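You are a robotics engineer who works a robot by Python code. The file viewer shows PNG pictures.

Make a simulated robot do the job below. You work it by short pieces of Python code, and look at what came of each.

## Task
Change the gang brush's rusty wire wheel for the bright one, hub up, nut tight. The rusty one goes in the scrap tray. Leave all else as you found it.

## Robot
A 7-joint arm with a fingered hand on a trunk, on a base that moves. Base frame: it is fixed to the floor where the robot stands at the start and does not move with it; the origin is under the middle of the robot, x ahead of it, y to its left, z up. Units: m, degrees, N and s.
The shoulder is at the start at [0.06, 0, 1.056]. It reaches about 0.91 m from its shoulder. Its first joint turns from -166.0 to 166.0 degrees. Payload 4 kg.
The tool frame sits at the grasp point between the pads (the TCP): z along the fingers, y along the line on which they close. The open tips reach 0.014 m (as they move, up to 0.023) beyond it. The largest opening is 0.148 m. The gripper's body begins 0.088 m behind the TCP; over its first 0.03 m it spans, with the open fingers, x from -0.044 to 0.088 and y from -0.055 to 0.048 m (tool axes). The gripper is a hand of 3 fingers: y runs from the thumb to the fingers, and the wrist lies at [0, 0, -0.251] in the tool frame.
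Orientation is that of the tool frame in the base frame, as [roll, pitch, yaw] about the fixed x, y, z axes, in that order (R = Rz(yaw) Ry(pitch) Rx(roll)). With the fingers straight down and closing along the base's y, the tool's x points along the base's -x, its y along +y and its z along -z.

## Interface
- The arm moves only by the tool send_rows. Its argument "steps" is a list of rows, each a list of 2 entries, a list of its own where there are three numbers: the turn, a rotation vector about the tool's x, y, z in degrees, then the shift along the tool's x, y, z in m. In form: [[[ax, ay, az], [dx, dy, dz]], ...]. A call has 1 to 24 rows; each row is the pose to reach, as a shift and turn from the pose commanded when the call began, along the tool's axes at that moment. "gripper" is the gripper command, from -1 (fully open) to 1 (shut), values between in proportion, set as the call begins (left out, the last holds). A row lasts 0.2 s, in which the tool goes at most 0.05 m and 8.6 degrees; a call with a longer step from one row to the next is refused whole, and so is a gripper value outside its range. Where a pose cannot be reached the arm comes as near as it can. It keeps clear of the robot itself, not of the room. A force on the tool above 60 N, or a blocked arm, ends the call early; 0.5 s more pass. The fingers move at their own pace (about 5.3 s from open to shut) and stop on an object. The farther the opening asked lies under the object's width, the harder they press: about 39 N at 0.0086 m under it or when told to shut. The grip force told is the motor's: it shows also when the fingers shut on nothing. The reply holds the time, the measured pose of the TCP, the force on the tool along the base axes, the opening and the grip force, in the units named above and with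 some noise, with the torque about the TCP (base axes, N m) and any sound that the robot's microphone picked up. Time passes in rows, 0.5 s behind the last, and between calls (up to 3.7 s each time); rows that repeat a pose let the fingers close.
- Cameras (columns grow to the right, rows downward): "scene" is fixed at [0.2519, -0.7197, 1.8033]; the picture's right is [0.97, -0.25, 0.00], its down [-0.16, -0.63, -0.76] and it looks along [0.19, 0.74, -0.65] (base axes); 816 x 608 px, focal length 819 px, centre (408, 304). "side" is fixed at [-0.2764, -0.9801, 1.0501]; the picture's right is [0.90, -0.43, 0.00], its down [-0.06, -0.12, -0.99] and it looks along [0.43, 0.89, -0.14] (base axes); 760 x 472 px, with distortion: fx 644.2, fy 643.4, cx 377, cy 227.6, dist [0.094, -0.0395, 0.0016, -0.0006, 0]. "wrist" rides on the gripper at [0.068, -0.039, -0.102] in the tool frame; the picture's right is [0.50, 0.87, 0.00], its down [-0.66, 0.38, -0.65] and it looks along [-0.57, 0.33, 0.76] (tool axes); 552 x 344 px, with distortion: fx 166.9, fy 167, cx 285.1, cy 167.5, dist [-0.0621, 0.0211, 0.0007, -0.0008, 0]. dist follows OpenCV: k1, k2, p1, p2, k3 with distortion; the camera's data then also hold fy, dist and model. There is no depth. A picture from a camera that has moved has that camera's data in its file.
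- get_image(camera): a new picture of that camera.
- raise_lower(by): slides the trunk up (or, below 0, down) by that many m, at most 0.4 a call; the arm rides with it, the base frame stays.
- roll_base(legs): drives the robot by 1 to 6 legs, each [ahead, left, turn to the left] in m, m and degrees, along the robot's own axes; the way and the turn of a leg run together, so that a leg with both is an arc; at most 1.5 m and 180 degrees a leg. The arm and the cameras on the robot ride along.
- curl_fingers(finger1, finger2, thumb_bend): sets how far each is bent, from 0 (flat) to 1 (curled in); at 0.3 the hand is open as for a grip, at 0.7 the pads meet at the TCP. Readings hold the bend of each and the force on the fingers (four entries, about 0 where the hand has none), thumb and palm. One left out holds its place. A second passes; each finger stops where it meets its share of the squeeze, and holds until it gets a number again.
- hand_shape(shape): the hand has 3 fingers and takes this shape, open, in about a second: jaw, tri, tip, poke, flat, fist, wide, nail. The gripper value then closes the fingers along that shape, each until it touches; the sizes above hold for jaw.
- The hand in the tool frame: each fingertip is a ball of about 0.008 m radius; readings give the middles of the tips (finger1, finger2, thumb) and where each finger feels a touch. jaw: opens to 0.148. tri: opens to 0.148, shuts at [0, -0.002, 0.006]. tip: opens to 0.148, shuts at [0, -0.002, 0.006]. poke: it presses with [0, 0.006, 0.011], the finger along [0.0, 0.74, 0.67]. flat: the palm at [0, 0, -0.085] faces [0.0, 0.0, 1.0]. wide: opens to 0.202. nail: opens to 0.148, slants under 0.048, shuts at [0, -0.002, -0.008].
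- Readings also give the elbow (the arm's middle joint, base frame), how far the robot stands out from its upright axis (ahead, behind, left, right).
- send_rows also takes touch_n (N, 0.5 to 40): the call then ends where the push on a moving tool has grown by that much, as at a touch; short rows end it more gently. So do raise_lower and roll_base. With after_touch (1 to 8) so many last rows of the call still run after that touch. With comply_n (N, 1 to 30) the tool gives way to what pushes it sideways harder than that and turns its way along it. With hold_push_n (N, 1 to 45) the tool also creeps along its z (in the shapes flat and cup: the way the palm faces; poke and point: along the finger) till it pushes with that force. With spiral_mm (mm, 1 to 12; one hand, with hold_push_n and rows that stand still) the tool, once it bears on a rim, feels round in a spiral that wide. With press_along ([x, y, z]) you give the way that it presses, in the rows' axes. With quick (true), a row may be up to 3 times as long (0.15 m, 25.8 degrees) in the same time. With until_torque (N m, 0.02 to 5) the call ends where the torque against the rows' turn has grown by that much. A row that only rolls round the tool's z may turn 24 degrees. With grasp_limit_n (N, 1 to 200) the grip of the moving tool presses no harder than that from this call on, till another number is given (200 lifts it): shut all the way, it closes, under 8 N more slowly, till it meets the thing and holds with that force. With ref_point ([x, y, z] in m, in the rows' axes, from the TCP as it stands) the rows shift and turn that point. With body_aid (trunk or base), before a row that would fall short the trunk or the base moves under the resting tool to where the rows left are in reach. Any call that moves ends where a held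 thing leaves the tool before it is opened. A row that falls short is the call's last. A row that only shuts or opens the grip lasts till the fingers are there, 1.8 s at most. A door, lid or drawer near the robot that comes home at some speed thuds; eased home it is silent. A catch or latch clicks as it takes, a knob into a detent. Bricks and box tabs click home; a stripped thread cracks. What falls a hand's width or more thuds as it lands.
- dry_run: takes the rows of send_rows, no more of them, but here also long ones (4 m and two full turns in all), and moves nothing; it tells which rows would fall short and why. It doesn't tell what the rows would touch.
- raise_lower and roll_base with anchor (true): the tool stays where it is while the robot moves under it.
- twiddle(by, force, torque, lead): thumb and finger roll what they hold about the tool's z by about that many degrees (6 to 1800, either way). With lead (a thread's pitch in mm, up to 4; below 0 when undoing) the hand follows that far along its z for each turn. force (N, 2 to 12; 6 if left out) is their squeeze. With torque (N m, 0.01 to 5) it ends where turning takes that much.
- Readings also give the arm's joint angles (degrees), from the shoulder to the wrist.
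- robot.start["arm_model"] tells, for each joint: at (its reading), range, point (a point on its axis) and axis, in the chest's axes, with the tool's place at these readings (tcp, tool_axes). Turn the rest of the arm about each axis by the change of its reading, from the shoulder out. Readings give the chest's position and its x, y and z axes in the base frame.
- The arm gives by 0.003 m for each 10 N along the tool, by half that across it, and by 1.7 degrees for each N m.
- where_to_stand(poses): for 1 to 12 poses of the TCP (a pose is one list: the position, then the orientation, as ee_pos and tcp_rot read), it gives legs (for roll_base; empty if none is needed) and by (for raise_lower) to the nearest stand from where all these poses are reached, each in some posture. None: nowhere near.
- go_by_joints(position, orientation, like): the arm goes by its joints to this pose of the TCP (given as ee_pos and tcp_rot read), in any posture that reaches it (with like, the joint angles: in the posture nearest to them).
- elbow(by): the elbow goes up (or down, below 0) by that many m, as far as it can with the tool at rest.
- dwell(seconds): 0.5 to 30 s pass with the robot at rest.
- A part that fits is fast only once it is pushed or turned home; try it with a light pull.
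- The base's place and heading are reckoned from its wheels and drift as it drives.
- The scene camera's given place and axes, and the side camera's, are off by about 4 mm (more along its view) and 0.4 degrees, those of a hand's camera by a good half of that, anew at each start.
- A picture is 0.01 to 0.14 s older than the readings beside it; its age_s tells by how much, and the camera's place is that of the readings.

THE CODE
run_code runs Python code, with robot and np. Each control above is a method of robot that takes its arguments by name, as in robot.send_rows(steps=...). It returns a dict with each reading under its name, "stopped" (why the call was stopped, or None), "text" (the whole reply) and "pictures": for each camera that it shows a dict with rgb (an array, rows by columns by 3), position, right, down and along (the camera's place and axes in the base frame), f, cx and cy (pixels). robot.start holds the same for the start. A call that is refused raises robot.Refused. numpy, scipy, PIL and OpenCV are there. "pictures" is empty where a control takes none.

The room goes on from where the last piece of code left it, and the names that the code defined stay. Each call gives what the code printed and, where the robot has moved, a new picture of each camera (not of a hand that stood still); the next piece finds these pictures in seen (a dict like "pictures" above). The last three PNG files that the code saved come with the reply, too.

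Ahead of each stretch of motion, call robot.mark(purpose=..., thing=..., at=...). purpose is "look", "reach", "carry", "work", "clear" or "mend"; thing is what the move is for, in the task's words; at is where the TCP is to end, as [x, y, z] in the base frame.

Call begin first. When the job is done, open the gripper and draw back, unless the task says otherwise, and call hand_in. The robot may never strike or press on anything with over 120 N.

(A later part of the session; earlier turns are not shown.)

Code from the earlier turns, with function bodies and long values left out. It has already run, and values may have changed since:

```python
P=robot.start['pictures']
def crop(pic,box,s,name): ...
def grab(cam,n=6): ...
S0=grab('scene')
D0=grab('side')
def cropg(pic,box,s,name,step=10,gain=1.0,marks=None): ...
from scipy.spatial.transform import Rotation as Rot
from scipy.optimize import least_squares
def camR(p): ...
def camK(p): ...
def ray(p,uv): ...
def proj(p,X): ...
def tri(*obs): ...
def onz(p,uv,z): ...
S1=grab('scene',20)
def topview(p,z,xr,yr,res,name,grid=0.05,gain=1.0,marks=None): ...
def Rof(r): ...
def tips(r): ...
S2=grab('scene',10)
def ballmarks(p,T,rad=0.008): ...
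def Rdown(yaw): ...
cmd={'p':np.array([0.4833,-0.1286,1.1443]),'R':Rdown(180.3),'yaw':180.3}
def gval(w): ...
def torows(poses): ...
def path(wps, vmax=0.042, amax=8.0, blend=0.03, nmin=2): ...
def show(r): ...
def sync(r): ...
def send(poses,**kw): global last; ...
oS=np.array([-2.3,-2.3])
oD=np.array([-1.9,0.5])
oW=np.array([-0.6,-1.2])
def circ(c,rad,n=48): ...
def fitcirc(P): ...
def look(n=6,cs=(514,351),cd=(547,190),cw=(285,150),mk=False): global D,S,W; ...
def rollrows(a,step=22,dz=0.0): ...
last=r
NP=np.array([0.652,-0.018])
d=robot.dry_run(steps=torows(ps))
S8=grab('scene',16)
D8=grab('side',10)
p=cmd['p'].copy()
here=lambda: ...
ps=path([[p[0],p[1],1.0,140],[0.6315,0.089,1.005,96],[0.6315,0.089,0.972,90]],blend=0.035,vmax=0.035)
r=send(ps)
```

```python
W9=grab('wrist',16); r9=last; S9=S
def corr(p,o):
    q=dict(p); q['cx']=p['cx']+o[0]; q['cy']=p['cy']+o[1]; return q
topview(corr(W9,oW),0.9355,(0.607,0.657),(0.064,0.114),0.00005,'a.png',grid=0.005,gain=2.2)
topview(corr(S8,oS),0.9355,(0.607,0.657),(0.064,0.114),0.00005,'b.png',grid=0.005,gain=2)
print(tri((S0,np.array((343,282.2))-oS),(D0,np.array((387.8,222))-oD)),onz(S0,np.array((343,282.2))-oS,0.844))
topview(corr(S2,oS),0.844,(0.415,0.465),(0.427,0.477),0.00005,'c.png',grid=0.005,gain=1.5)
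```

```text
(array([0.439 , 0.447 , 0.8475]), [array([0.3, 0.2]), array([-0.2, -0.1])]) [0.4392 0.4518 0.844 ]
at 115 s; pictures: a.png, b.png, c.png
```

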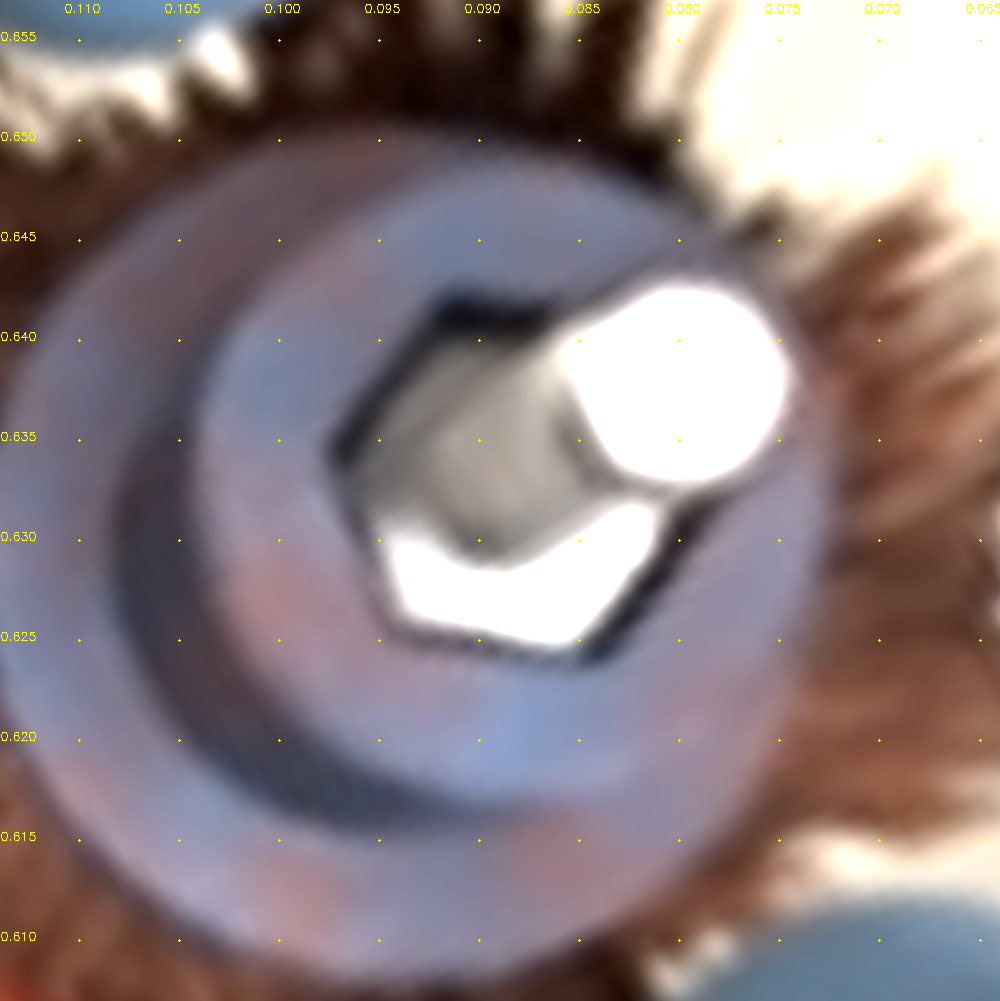

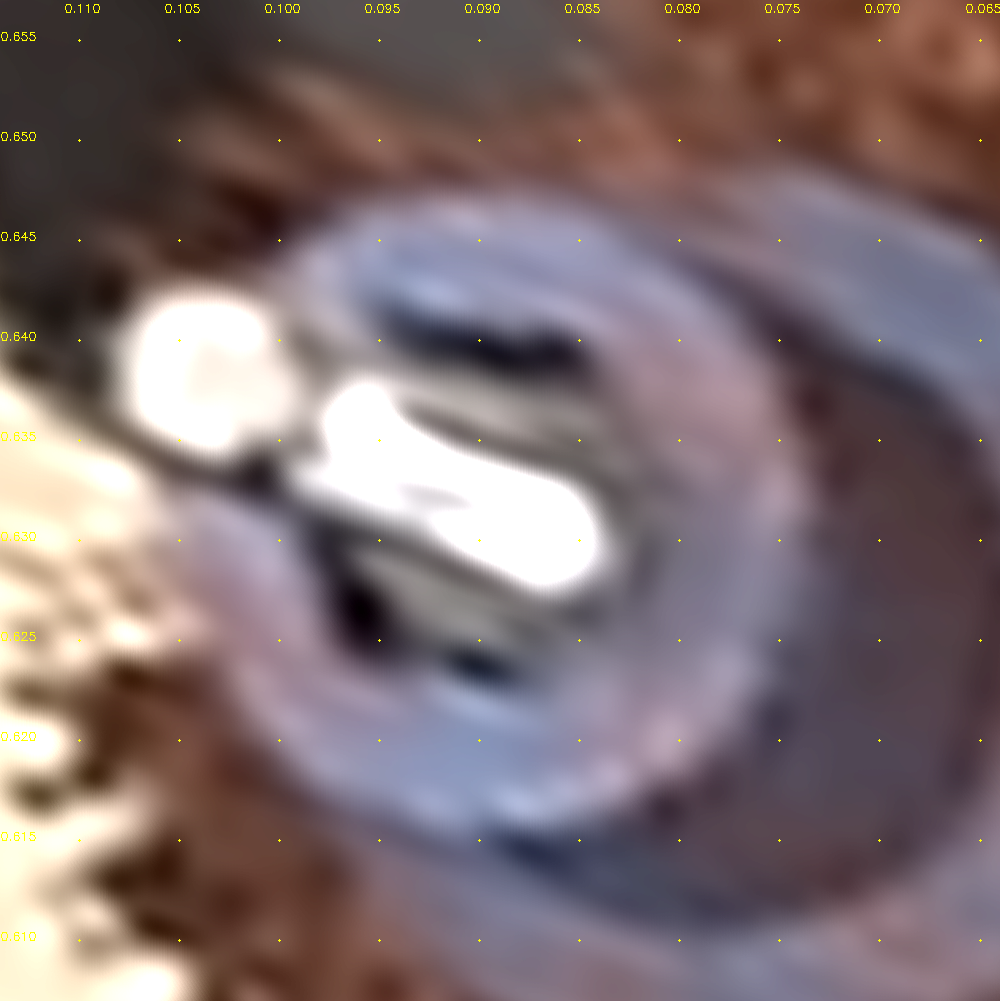

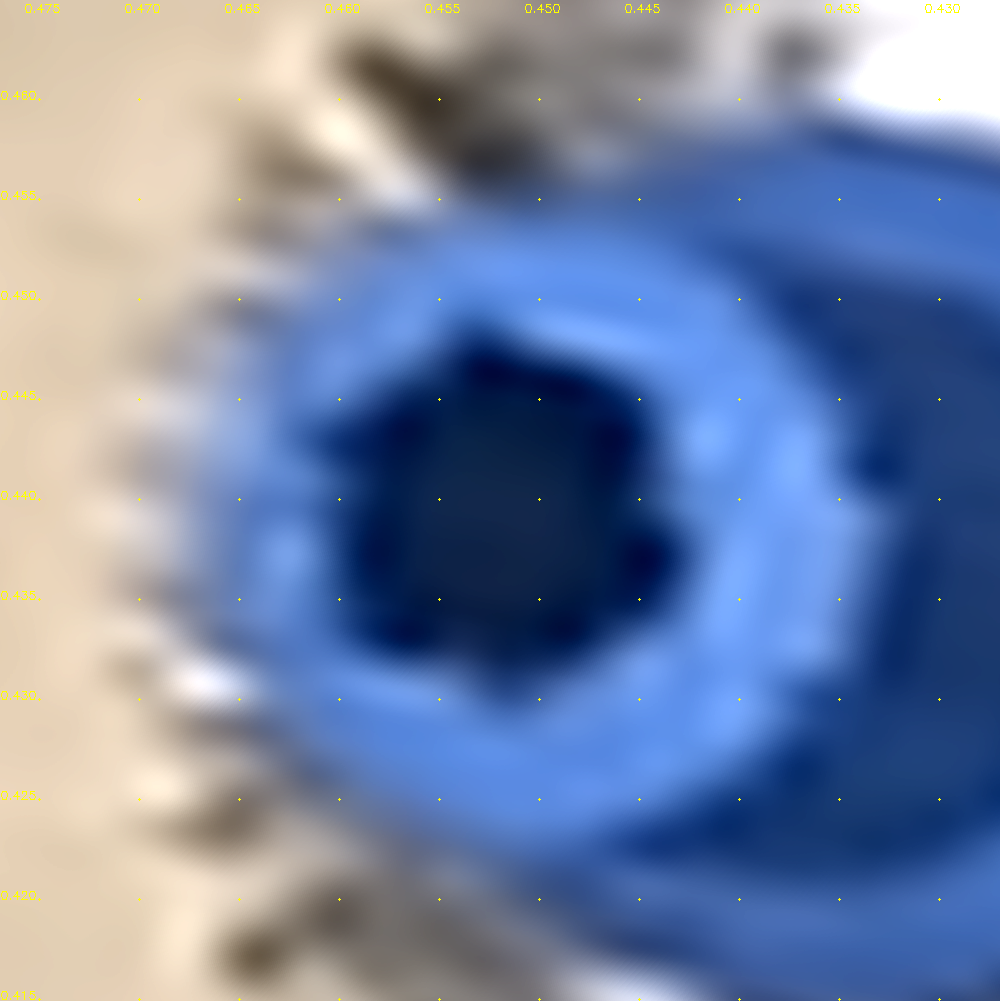

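```python
cmd['p']=np.array([0.6309,0.0886,0.9709])
AX=np.array([0.6314,0.0887])
r=send(path([[AX[0],AX[1],0.9385,90]],vmax=0.018),gripper=gval(0.042))
Dq=grab('side',5); cropg(Dq,(510,165,585,225),12,'d.png',gain=1.2)
if abs(r['wrist_force'][2])<3 and abs(r['ee_pos'][2]-0.9385)<0.0012:
    r=send([here(),here()],gripper=1,grasp_limit_n=14)
look(8)
```

```text
t: 115.7
ee_pos: [0.6314, 0.0891, 0.939]
tcp_rot: [-180.0, -0.3, 90.3]
wrist_force: [-0.3, 0.0, 0.1]
ft_torque: [0.01, 0.03, -0.02]
gripper_width: 0.041
finger_force: 0.1
bend: [0.59, 0.59, 0.59]
finger forces: [0.0, 0.1, 0.1, 0.0, 0.1, 0.1]
fingertips: [[0.0248, 0.0139, 0.006], [-0.0249, 0.0143, 0.0058], [-0.0002, -0.0286, 0.0062]]
joint angles: [31.1, 17.9, 41.7, 117.0, -15.1, 50.4, 19.0]
joints allow a turn about the tool's z of: [160.0, -230.0]
stopped: None
--
t: 117.1
ee_pos: [0.6311, 0.089, 0.939]
tcp_rot: [-180.0, -0.2, 90.3]
wrist_force: [-1.0, -1.1, -0.2]
mean force: [-0.25, -0.16, 0.0]
ft_torque: [-0.02, 0.02, 0.02]
gripper_width: 0.0256
finger_force: 14.1
bend: [0.64, 0.64, 0.63]
finger forces: [12.1, 12.7, 0.0, 0.0, 13.0, 0.0]
fingertips: [[0.017, 0.0107, 0.0056], [-0.0171, 0.0099, 0.0046], [-0.0003, -0.0201, 0.0044]]
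touch: [[0.0129, 0.0071, 0.0045], [-0.0126, 0.0081, 0.0051], [0.0001, -0.0152, 0.0047]]
joint angles: [31.2, 17.9, 41.7, 117.0, -15.1, 50.4, 19.0]
joints allow a turn about the tool's z of: [160.0, -230.0]
stopped: None
--
at 117 s; pictures: scene, wrist, side, a.png, b.png, c.png
```

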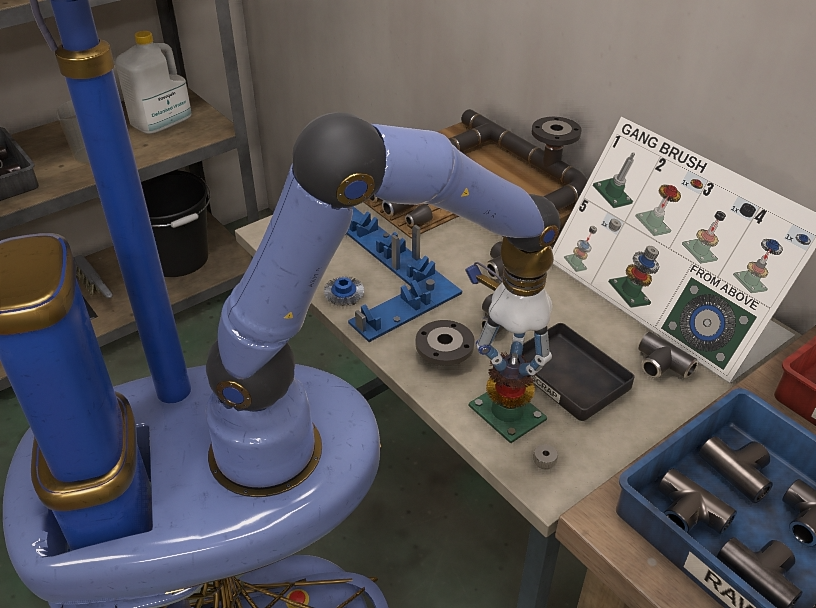

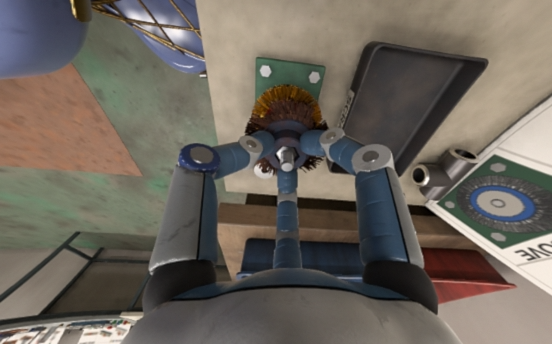

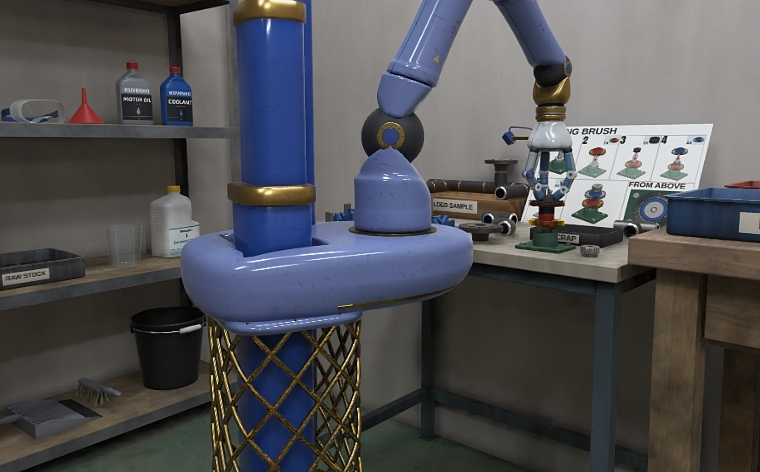

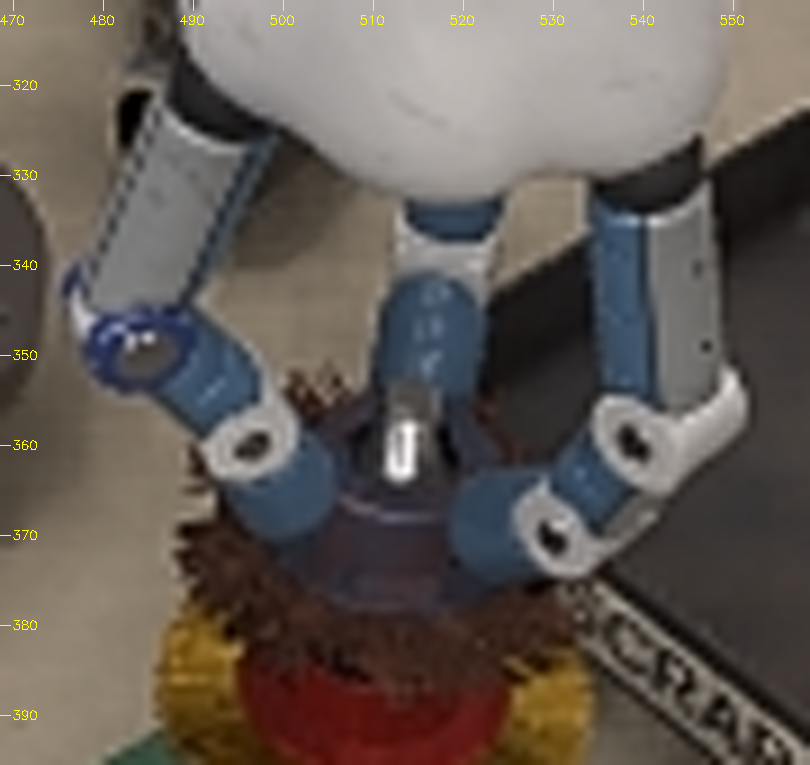

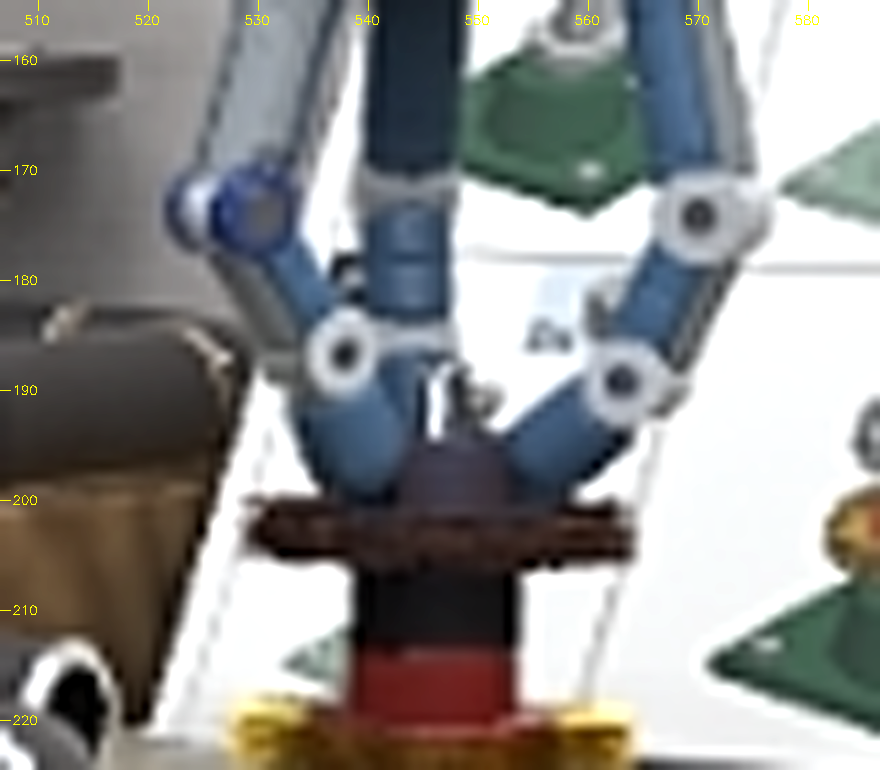

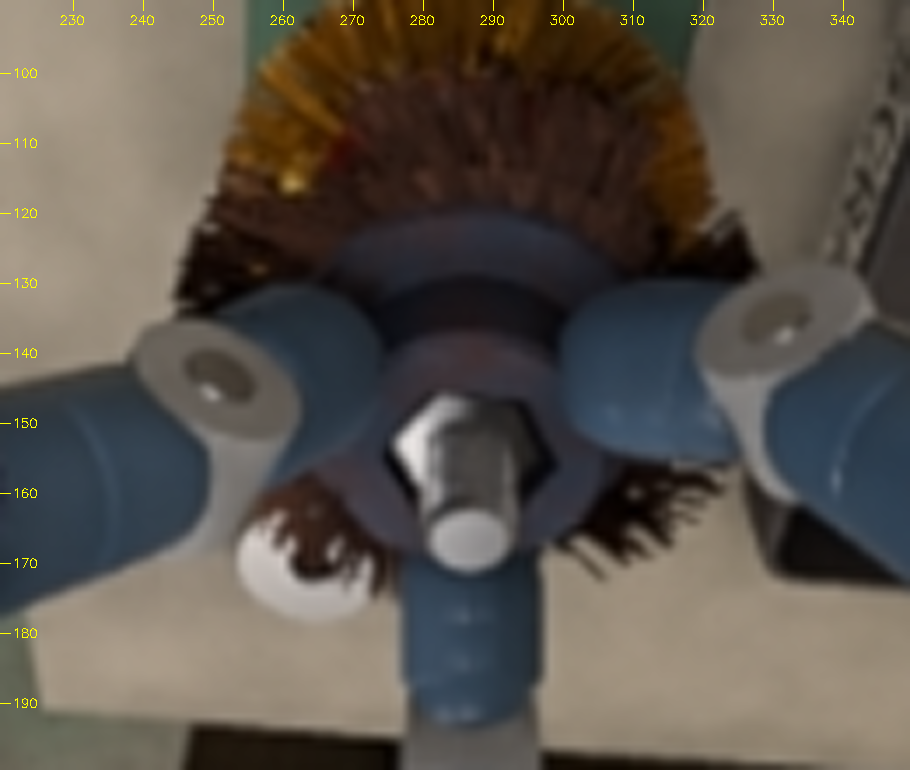

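```python
W10,S10,D10,r10=W,S,D,last
robot.mark(purpose="carry",thing="rusty wire wheel",at=[0.762,0.143,0.849])
r=send([[AX[0],AX[1],0.9385+0.005*i,90] for i in range(1,11)],touch_n=12)
look(8)
```

```text
t: 119.5
ee_pos: [0.6309, 0.0895, 0.9903]
tcp_rot: [-180.0, -0.2, 90.3]
wrist_force: [0.8, -0.7, -1.4]
ft_torque: [-0.01, 0.02, -0.01]
gripper_width: 0.0256
finger_force: 13.6
bend: [0.64, 0.64, 0.63]
finger forces: [11.8, 12.5, 0.0, 0.0, 13.2, 0.0]
fingertips: [[0.017, 0.0107, 0.0056], [-0.0171, 0.0099, 0.0046], [-0.0003, -0.0201, 0.0044]]
touch: [[0.0129, 0.0069, 0.0048], [-0.0127, 0.0083, 0.0047], [0.0002, -0.0157, 0.0052]]
joint angles: [33.2, 12.6, 43.1, 112.7, -9.8, 58.3, 14.5]
joints allow a turn about the tool's z of: [160.0, -240.0]
stopped: None
--
at 120 s; pictures: scene, wrist, side, a.png, b.png, c.png
```

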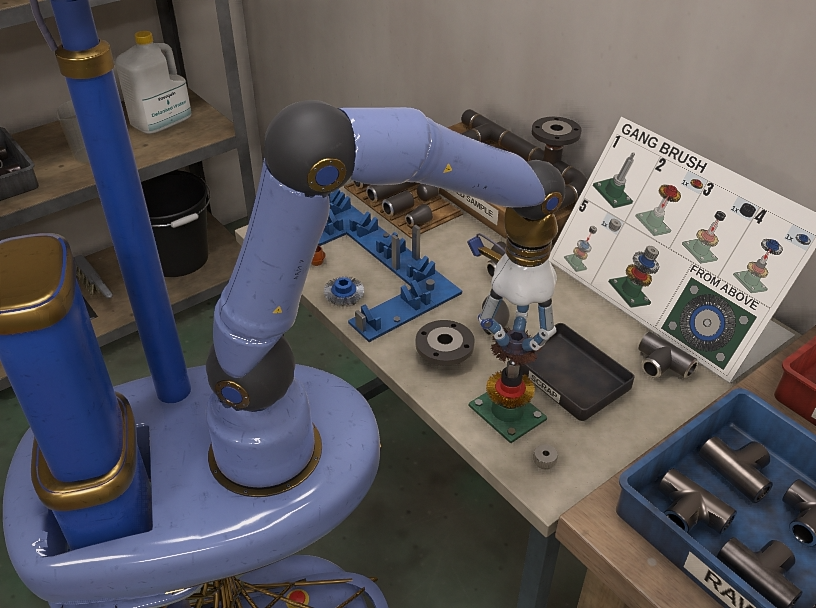

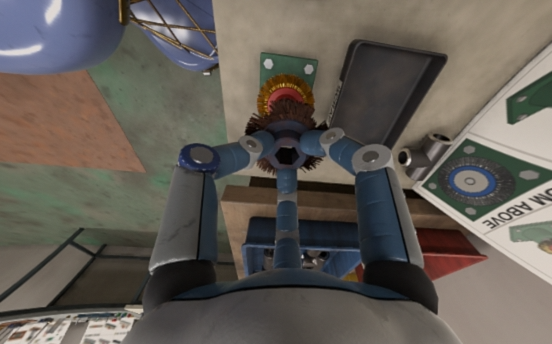

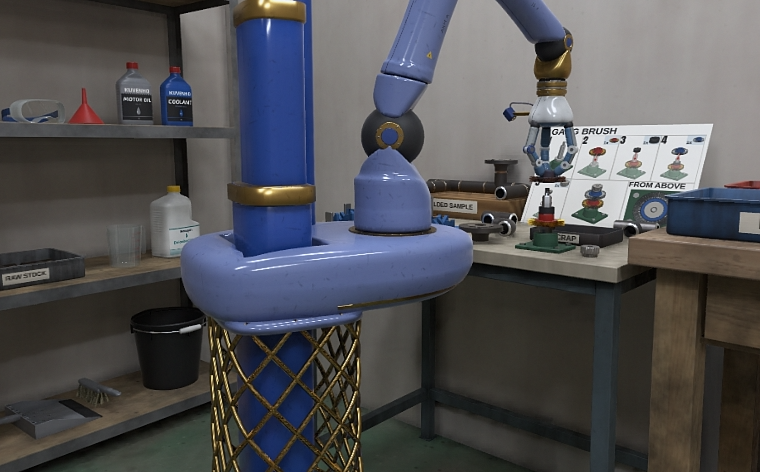

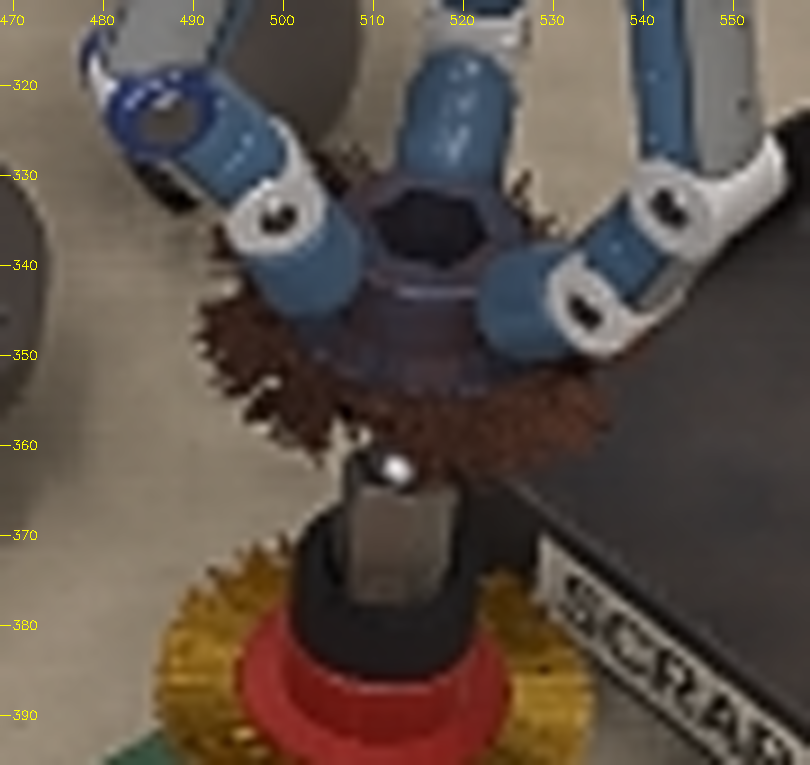

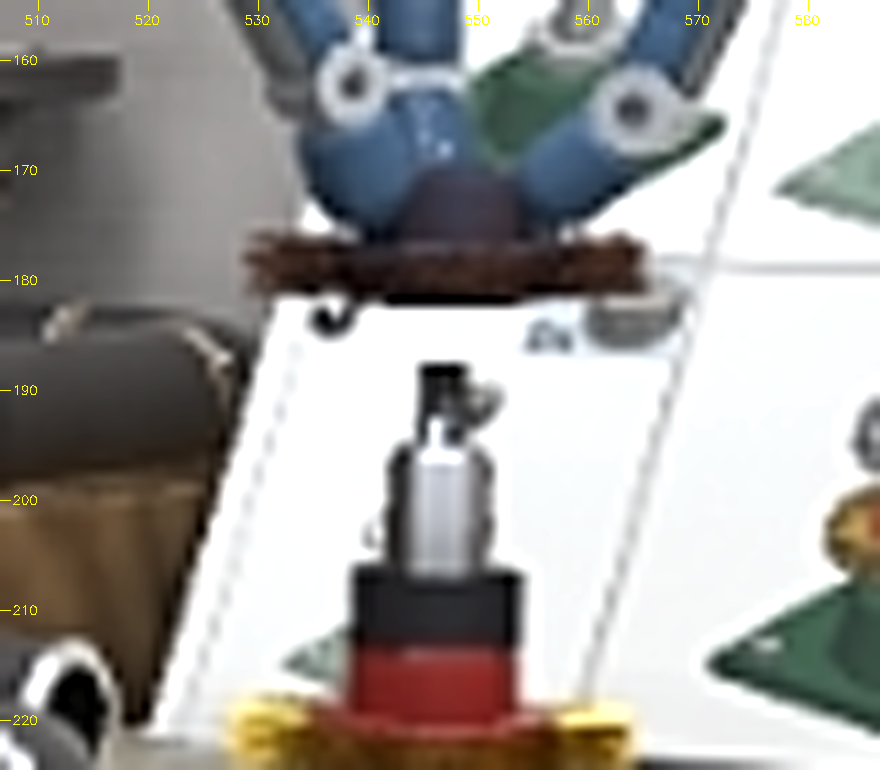

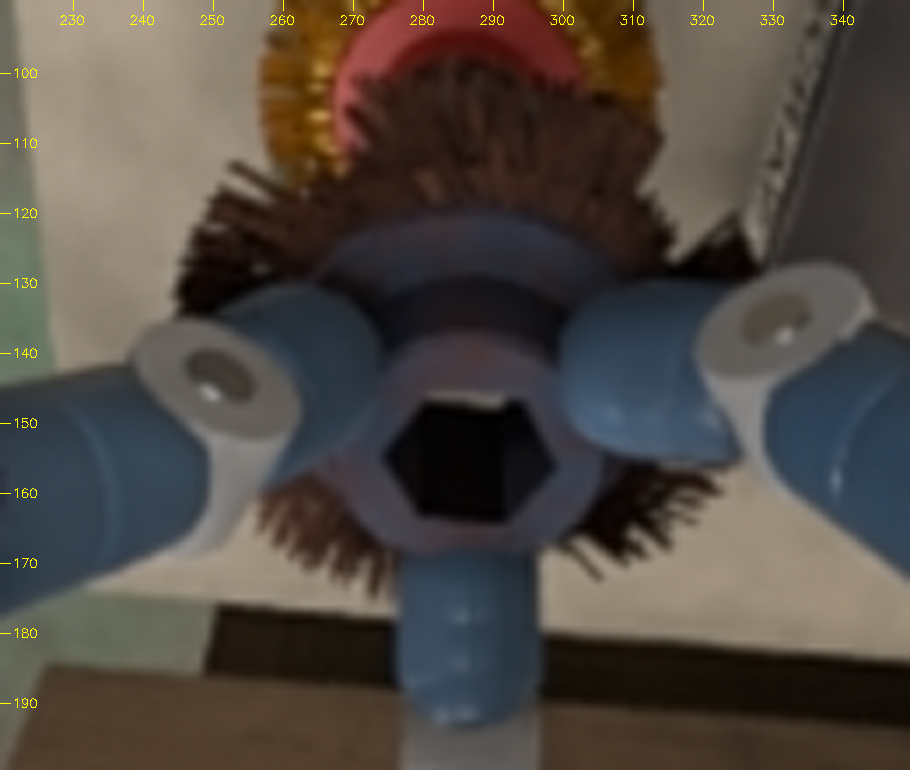

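```python
W11,S11,D11,r11=W,S,D,last
ta=onz(S1,np.array((560,322.5))-oS,0.849); tc=onz(S1,np.array((584,410))-oS,0.849); TC=(ta+tc)/2; print(ta,tc,TC)
print(onz(W11,np.array((352,39))-oW,0.849),onz(W11,np.array((449,54))-oW,0.849))
cmd['p']=np.array([0.6310,0.0893,0.9900])
ps=path([[TC[0],TC[1],1.0,90],[TC[0],TC[1],0.862,90]],blend=0.05,vmax=0.035)
d=robot.dry_run(steps=torows(ps)); print(d['text']); assert d['text'].startswith('every row')
r=send(ps); assert not r['stopped']
r=send([[TC[0],TC[1],0.862-0.0022*i,90] for i in range(1,9)],touch_n=2.5)
look(6,cs=(572,365),cd=(575,215))
```

```text
[0.7822 0.2401 0.849 ] [0.7384 0.0411 0.849 ] [0.7603 0.1406 0.849 ]
[0.6675 0.1882 0.849 ] [0.7837 0.2403 0.849 ]
every row is in reach
fingertips at the last pose, as now bent (base frame): [[0.77, 0.157, 0.856], [0.77, 0.123, 0.857], [0.74, 0.14, 0.857]]
t: 122.0
ee_pos: [0.7612, 0.1372, 0.8628]
tcp_rot: [180.0, -0.2, 90.1]
wrist_force: [-0.1, 0.0, -0.5]
ft_torque: [-0.01, -0.03, 0.03]
gripper_width: 0.0256
finger_force: 13.8
bend: [0.64, 0.64, 0.63]
finger forces: [11.9, 12.6, 0.0, 0.0, 13.2, 0.0]
fingertips: [[0.0169, 0.0103, 0.0048], [-0.0171, 0.0099, 0.0046], [-0.0003, -0.0201, 0.0044]]
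touch: [[0.0135, 0.0071, 0.0055], [-0.0122, 0.0081, 0.0051], [0.0004, -0.0158, 0.0049]]
joint angles: [13.6, 45.4, 34.1, 88.4, -29.0, 55.2, 29.7]
joints allow a turn about the tool's z of: [200.0, -220.0]
stopped: None
--
t: 123.5
ee_pos: [0.7604, 0.1408, 0.8538]
tcp_rot: [180.0, -0.2, 90.1]
wrist_force: [-1.0, 0.7, -0.7]
ft_torque: [-0.01, 0.0, 0.0]
gripper_width: 0.0259
finger_force: 13.8
bend: [0.64, 0.64, 0.63]
finger forces: [12.1, 12.8, 0.0, 0.1, 13.6, 0.1]
fingertips: [[0.0169, 0.0103, 0.0048], [-0.017, 0.0082, 0.0054], [-0.0003, -0.0201, 0.0044]]
touch: [[0.0119, 0.0066, 0.0051], [-0.0129, 0.0072, 0.0051], [-0.001, -0.0148, 0.0049]]
joint angles: [13.1, 46.1, 33.5, 88.9, -29.4, 54.0, 30.2]
joints allow a turn about the tool's z of: [200.0, -220.0]
stopped in row 5: the force on the tool changed by as much as was asked; the commanded pose now lies on the row's line, as far along as the tool got
stopped: stopped in row 5: the force on the tool changed by as much as was asked; the commanded pose now lies on the row's line, as far along as the tool got
--
at 124 s; pictures: scene, wrist, side, a.png, b.png, c.png
```

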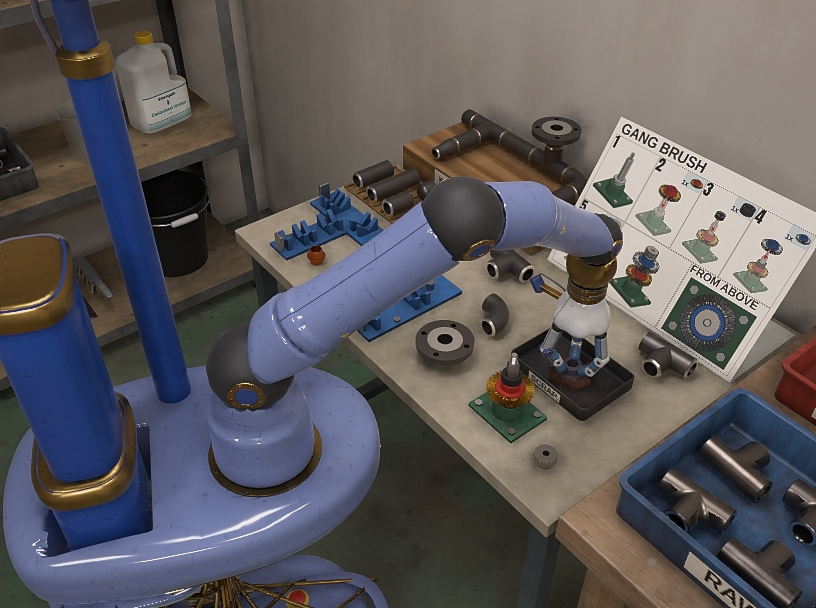

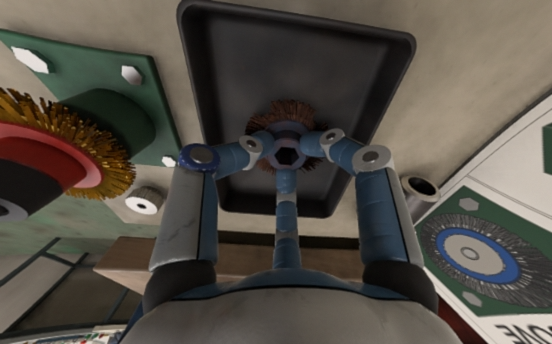

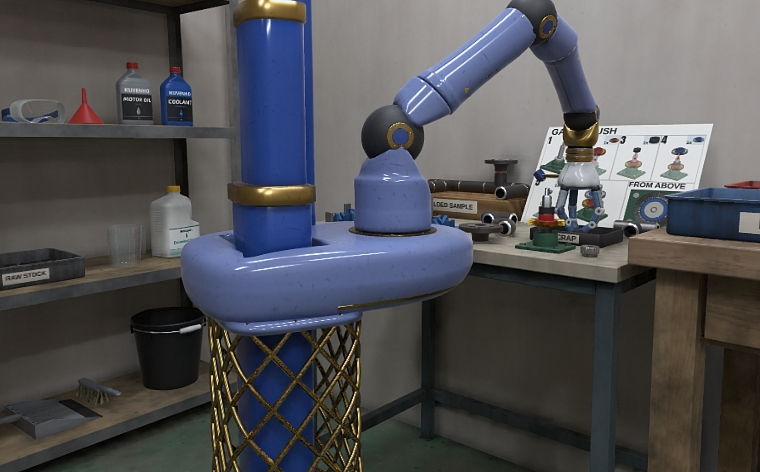

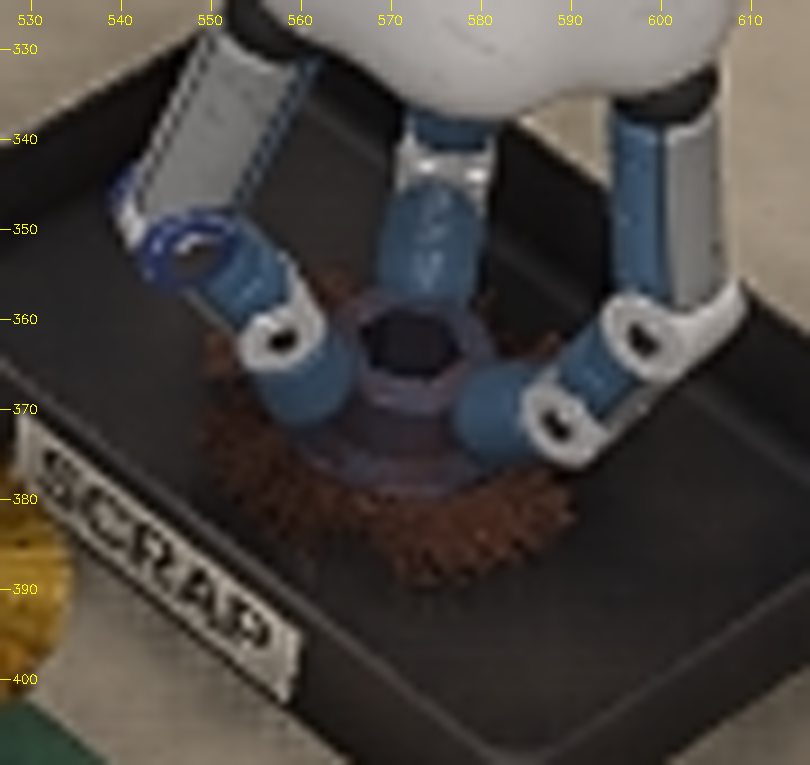

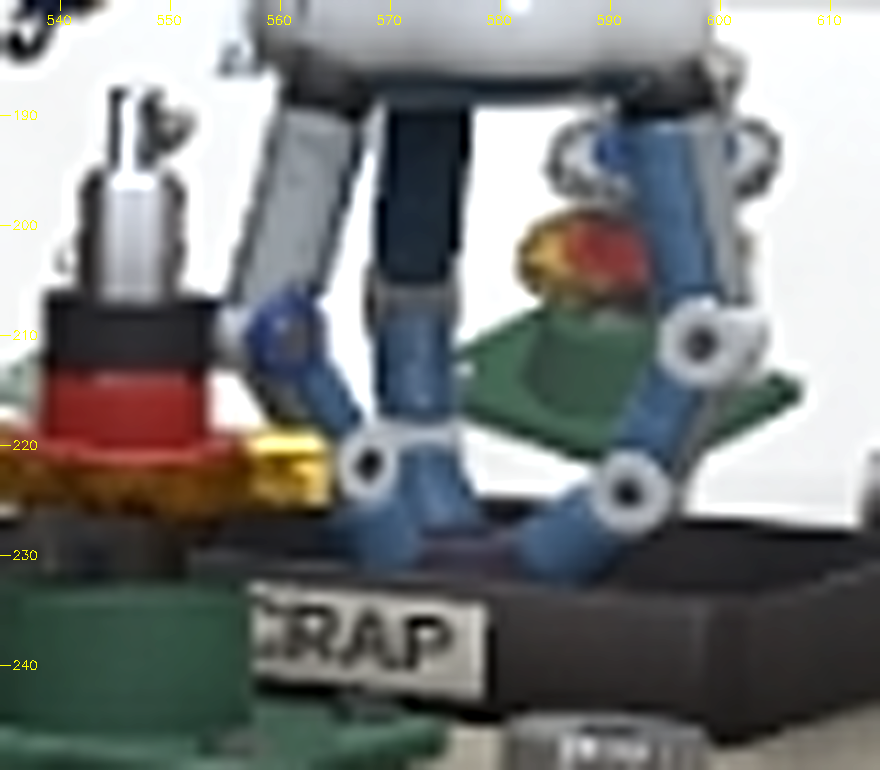

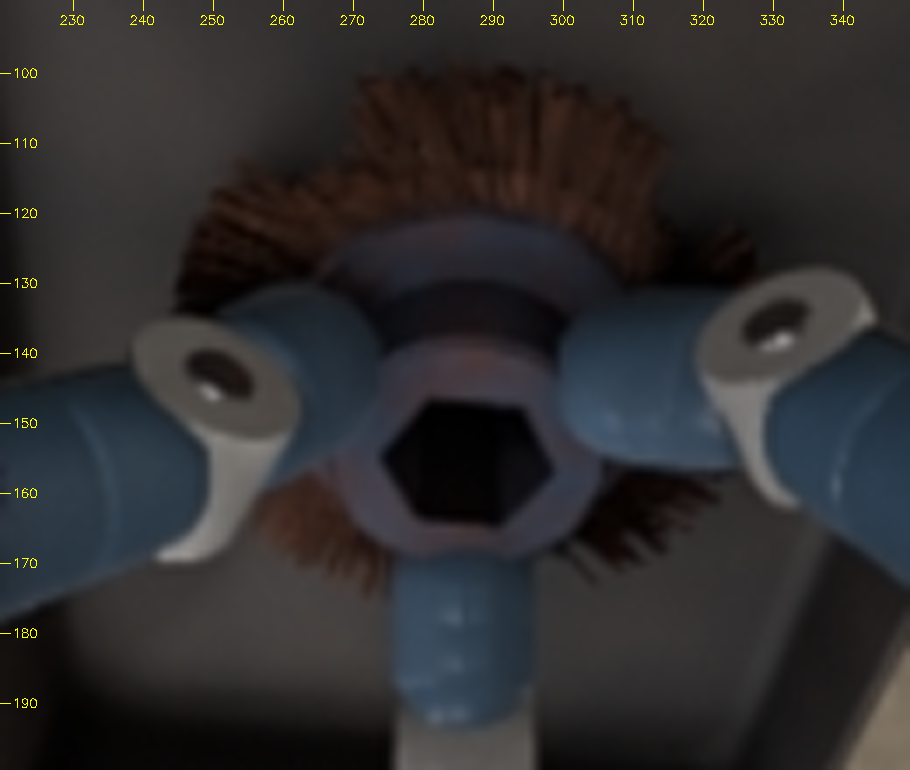

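```python
S12,D12,W12=S,D,W
cmd['R']=Rdown(90); cmd['yaw']=90; p=cmd['p'].copy()
robot.mark(purpose="clear",thing="rusty wire wheel",at=list(p))
r=send([here()],gripper=gval(0.046)); assert r['gripper_width']>0.04
BW=np.array([0.4392,0.4500])
robot.mark(purpose="reach",thing="bright wire wheel",at=[BW[0],BW[1],0.848])
ps=path([[p[0],p[1],0.985,88],[BW[0],BW[1],0.975,77],[BW[0],BW[1],0.882,76]],blend=0.06,vmax=0.042)
d=robot.dry_run(steps=torows(ps)); print(d['text']); assert d['text'].startswith('every row')
r=send(ps)
look(10,cs=(343,275),cw=(285,135))
W13,S13,r13=W,S,last
topview(corr(W13,oW),0.846,(0.414,0.464),(0.425,0.475),0.00005,'b.png',grid=0.005,gain=1.6)
```

```text
t: 124.9
ee_pos: [0.7605, 0.1408, 0.8535]
tcp_rot: [180.0, -0.2, 90.1]
wrist_force: [0.0, -0.1, -0.5]
mean force: [0.1, 0.11, 0.07]
ft_torque: [0.0, 0.01, 0.03]
gripper_width: 0.0458
finger_force: 0.1
bend: [0.58, 0.58, 0.58]
finger forces: [0.0, 0.0, 0.0, 0.0, 0.0, 0.0]
fingertips: [[0.0259, 0.0156, 0.0064], [-0.0273, 0.0147, 0.0072], [0.0004, -0.0306, 0.0067]]
joint angles: [13.0, 46.1, 33.5, 88.9, -29.4, 53.9, 30.2]
joints allow a turn about the tool's z of: [200.0, -220.0]
stopped: None
--
every row is in reach
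fingertips at the last pose, as now bent (base frame): [[0.459, 0.47, 0.876], [0.446, 0.419, 0.876], [0.408, 0.456, 0.876]]
t: 128.9
ee_pos: [0.4356, 0.4479, 0.8815]
tcp_rot: [-179.8, 0.0, 76.4]
wrist_force: [-0.7, -0.5, -0.2]
ft_torque: [0.01, 0.0, -0.04]
gripper_width: 0.0459
finger_force: 0.0
bend: [0.58, 0.58, 0.58]
finger forces: [0.0, 0.0, 0.0, 0.1, 0.0, 0.0]
fingertips: [[0.0259, 0.0156, 0.0064], [-0.0273, 0.0147, 0.0072], [0.0004, -0.0306, 0.0067]]
joint angles: [-33.6, 32.8, 38.8, 108.6, -26.9, 48.0, 100.3]
joints allow a turn about the tool's z of: [130.0, -300.0]
stopped: None
--
at 129 s; pictures: scene, wrist, side, a.png, c.png, b.png
```

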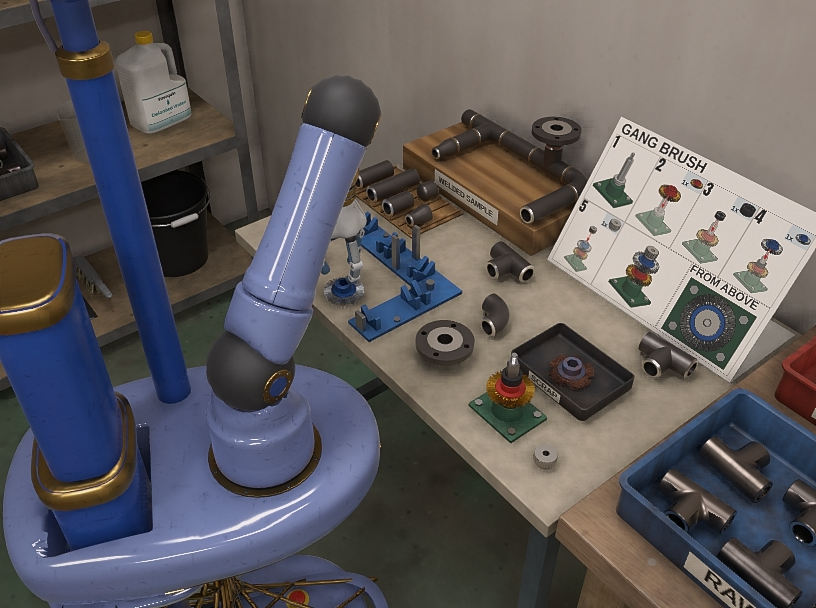

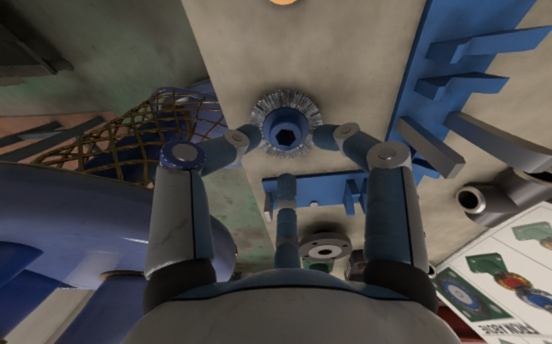

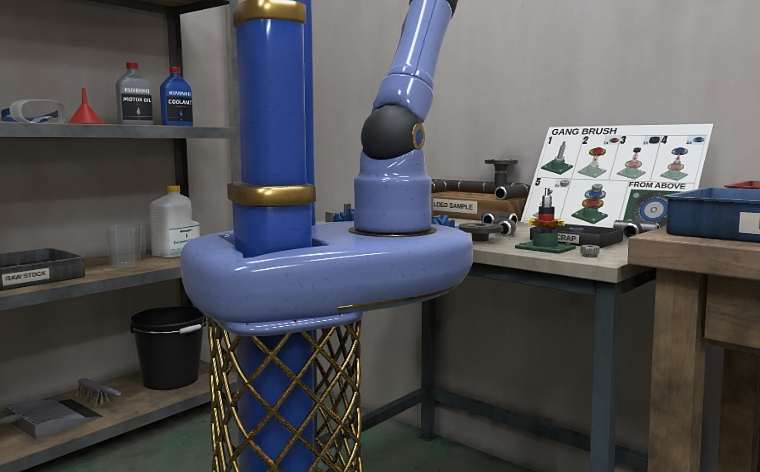

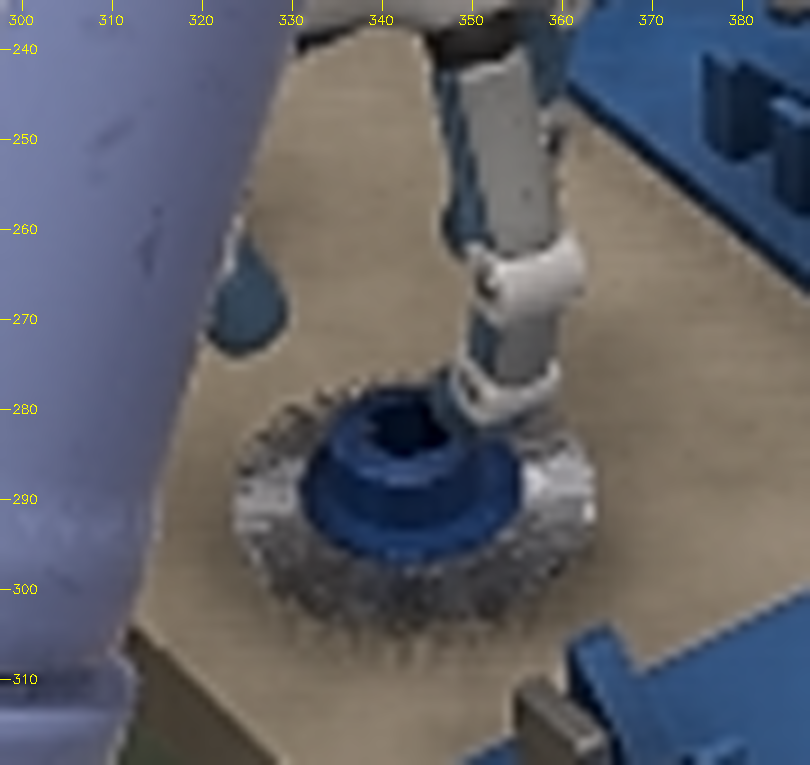

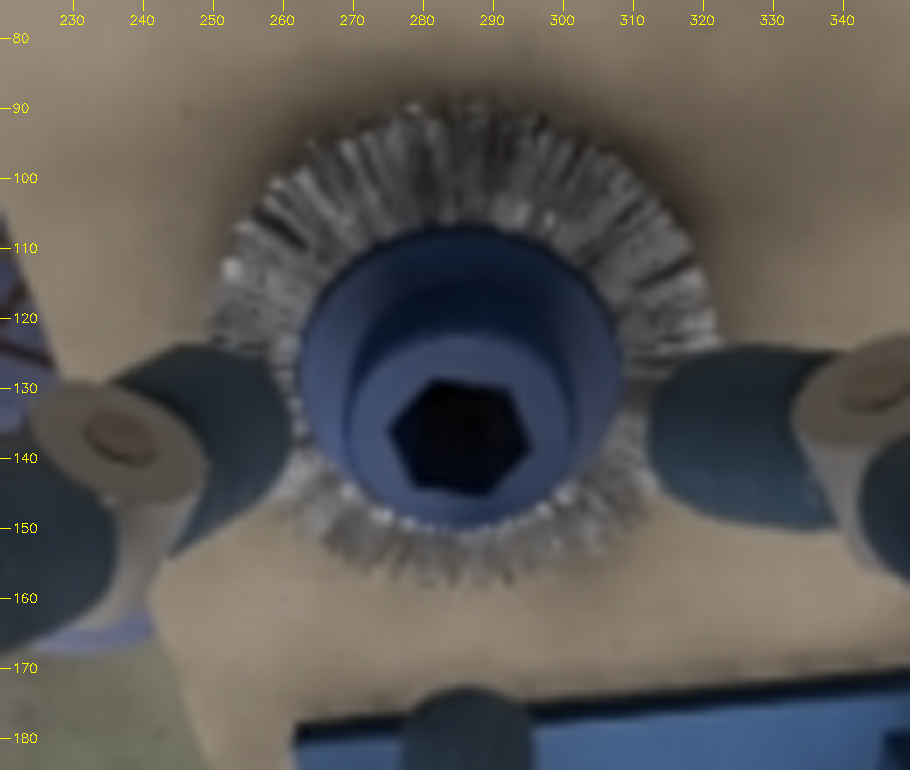

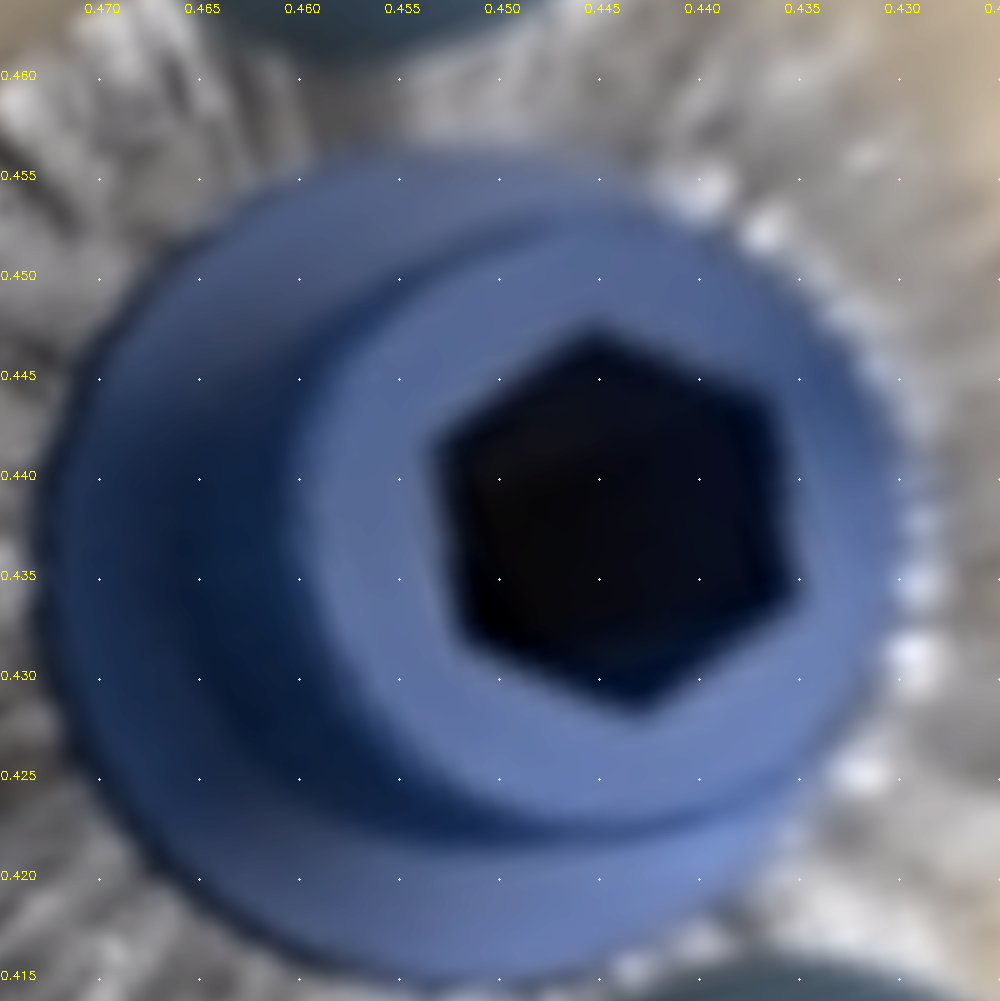

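```python
W14=grab('wrist',10); S14=grab('scene',6); print(W13['position'],W14['position'])
print(proj(corr(S13,oS),tips(r13)))
from scipy.ndimage import map_coordinates
def fithex(p,z,c0,a0,rad=0.012):
    q=corr(p,oW); uv=proj(q,[c0[0],c0[1],z])[0]
    U,V=np.meshgrid(np.arange(int(uv[0])-20,int(uv[0])+21),np.arange(int(uv[1])-20,int(uv[1])+21))
    X=np.array([onz(q,(u,v),z) for u,v in zip(U.ravel(),V.ravel())]); I=p['rgbf'][V.ravel(),U.ravel()].mean(1)
    m=np.hypot(X[:,0]-c0[0],X[:,1]-c0[1])<rad; X=X[m]*1000; I=I[m]
    def f(t):
        an=np.radians(t[2]+30+60*np.arange(6)); d=((X[:,0:1]-t[0])*np.cos(an)+(X[:,1:2]-t[1])*np.sin(an))-t[3]
        ins=np.prod(1/(1+np.exp(np.clip(d/t[4],-30,30))),1)
        return t[5]*ins+(t[6]+t[7]*(X[:,0]-t[0])+t[8]*(X[:,1]-t[1]))*(1-ins)-I
    s=least_squares(f,[c0[0]*1000,c0[1]*1000,a0,8.5,.3,10,60,0,0],loss='soft_l1',f_scale=5); return s.x[:5]
print('W13',fithex(W13,0.846,(0.438,0.444),7)); print('W14',fithex(W14,0.846,(0.438,0.444),7))
print('held rusty',fithex(W11,0.9903-0.0035,(0.6325,0.088),25),r11['ee_pos'],r11['tcp_rot'])
print('held rusty tray',fithex(W12,0.8538-0.0035,(0.762,0.139),25))
def tcp_from_cam(p):
    Rc=camR(p).T; Rt0=np.array([[-1,0,0],[0,1,0],[0,0,-1.]]); Rct=Rt0.T@camR(P['wrist']).T; Rt=Rc@Rct.T
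    off=Rt0.T@(P['wrist']['position']-np.array(robot.start['ee_pos']))
    return p['position']-Rt@off, Rot.from_matrix(Rt).as_euler('xyz',degrees=True)
for nm,w in (('W9',W9),('W10',W10),('W11',W11),('W12',W12),('W13',W13),('W14',W14)): print(nm,tcp_from_cam(w))
cropg(S14,(492,342,534,392),20,'a.png',gain=1.5)
```

```text
[0.4148 0.5228 0.9832] [0.4148 0.5228 0.9832]
[[349.5904 261.8783]
 [348.1482 280.2788]
 [323.8454 270.7749]]
W13 [437.9061 444.3182   6.7822   8.6287   0.3965]
W14 [437.9033 444.3208   6.8      8.6279   0.3969]
held rusty [634.4198  88.1127  24.9092   8.5736   0.4067] [0.6309, 0.0895, 0.9903] [-180.0, -0.2, 90.3]
held rusty tray [762.9551 139.7467  23.5395   8.6004   0.3439]
W9 (array([0.63  , 0.0881, 0.9709]), array([-179.8945,   -0.172 ,   90.2054]))
W10 (array([0.6296, 0.089 , 0.9397]), array([179.9941,  -0.0376,  90.2135]))
W11 (array([0.6311, 0.0883, 0.9902]), array([179.9645,  -0.185 ,  90.2545]))
W12 (array([0.7599, 0.14  , 0.8534]), array([179.9083,  -0.128 ,  90.1647]))
W13 (array([0.4351, 0.4479, 0.8815]), array([-179.6877,    0.013 ,   76.3946]))
W14 (array([0.4351, 0.4479, 0.8815]), array([-179.6877,    0.013 ,   76.3946]))
at 129 s; pictures: a.png
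```

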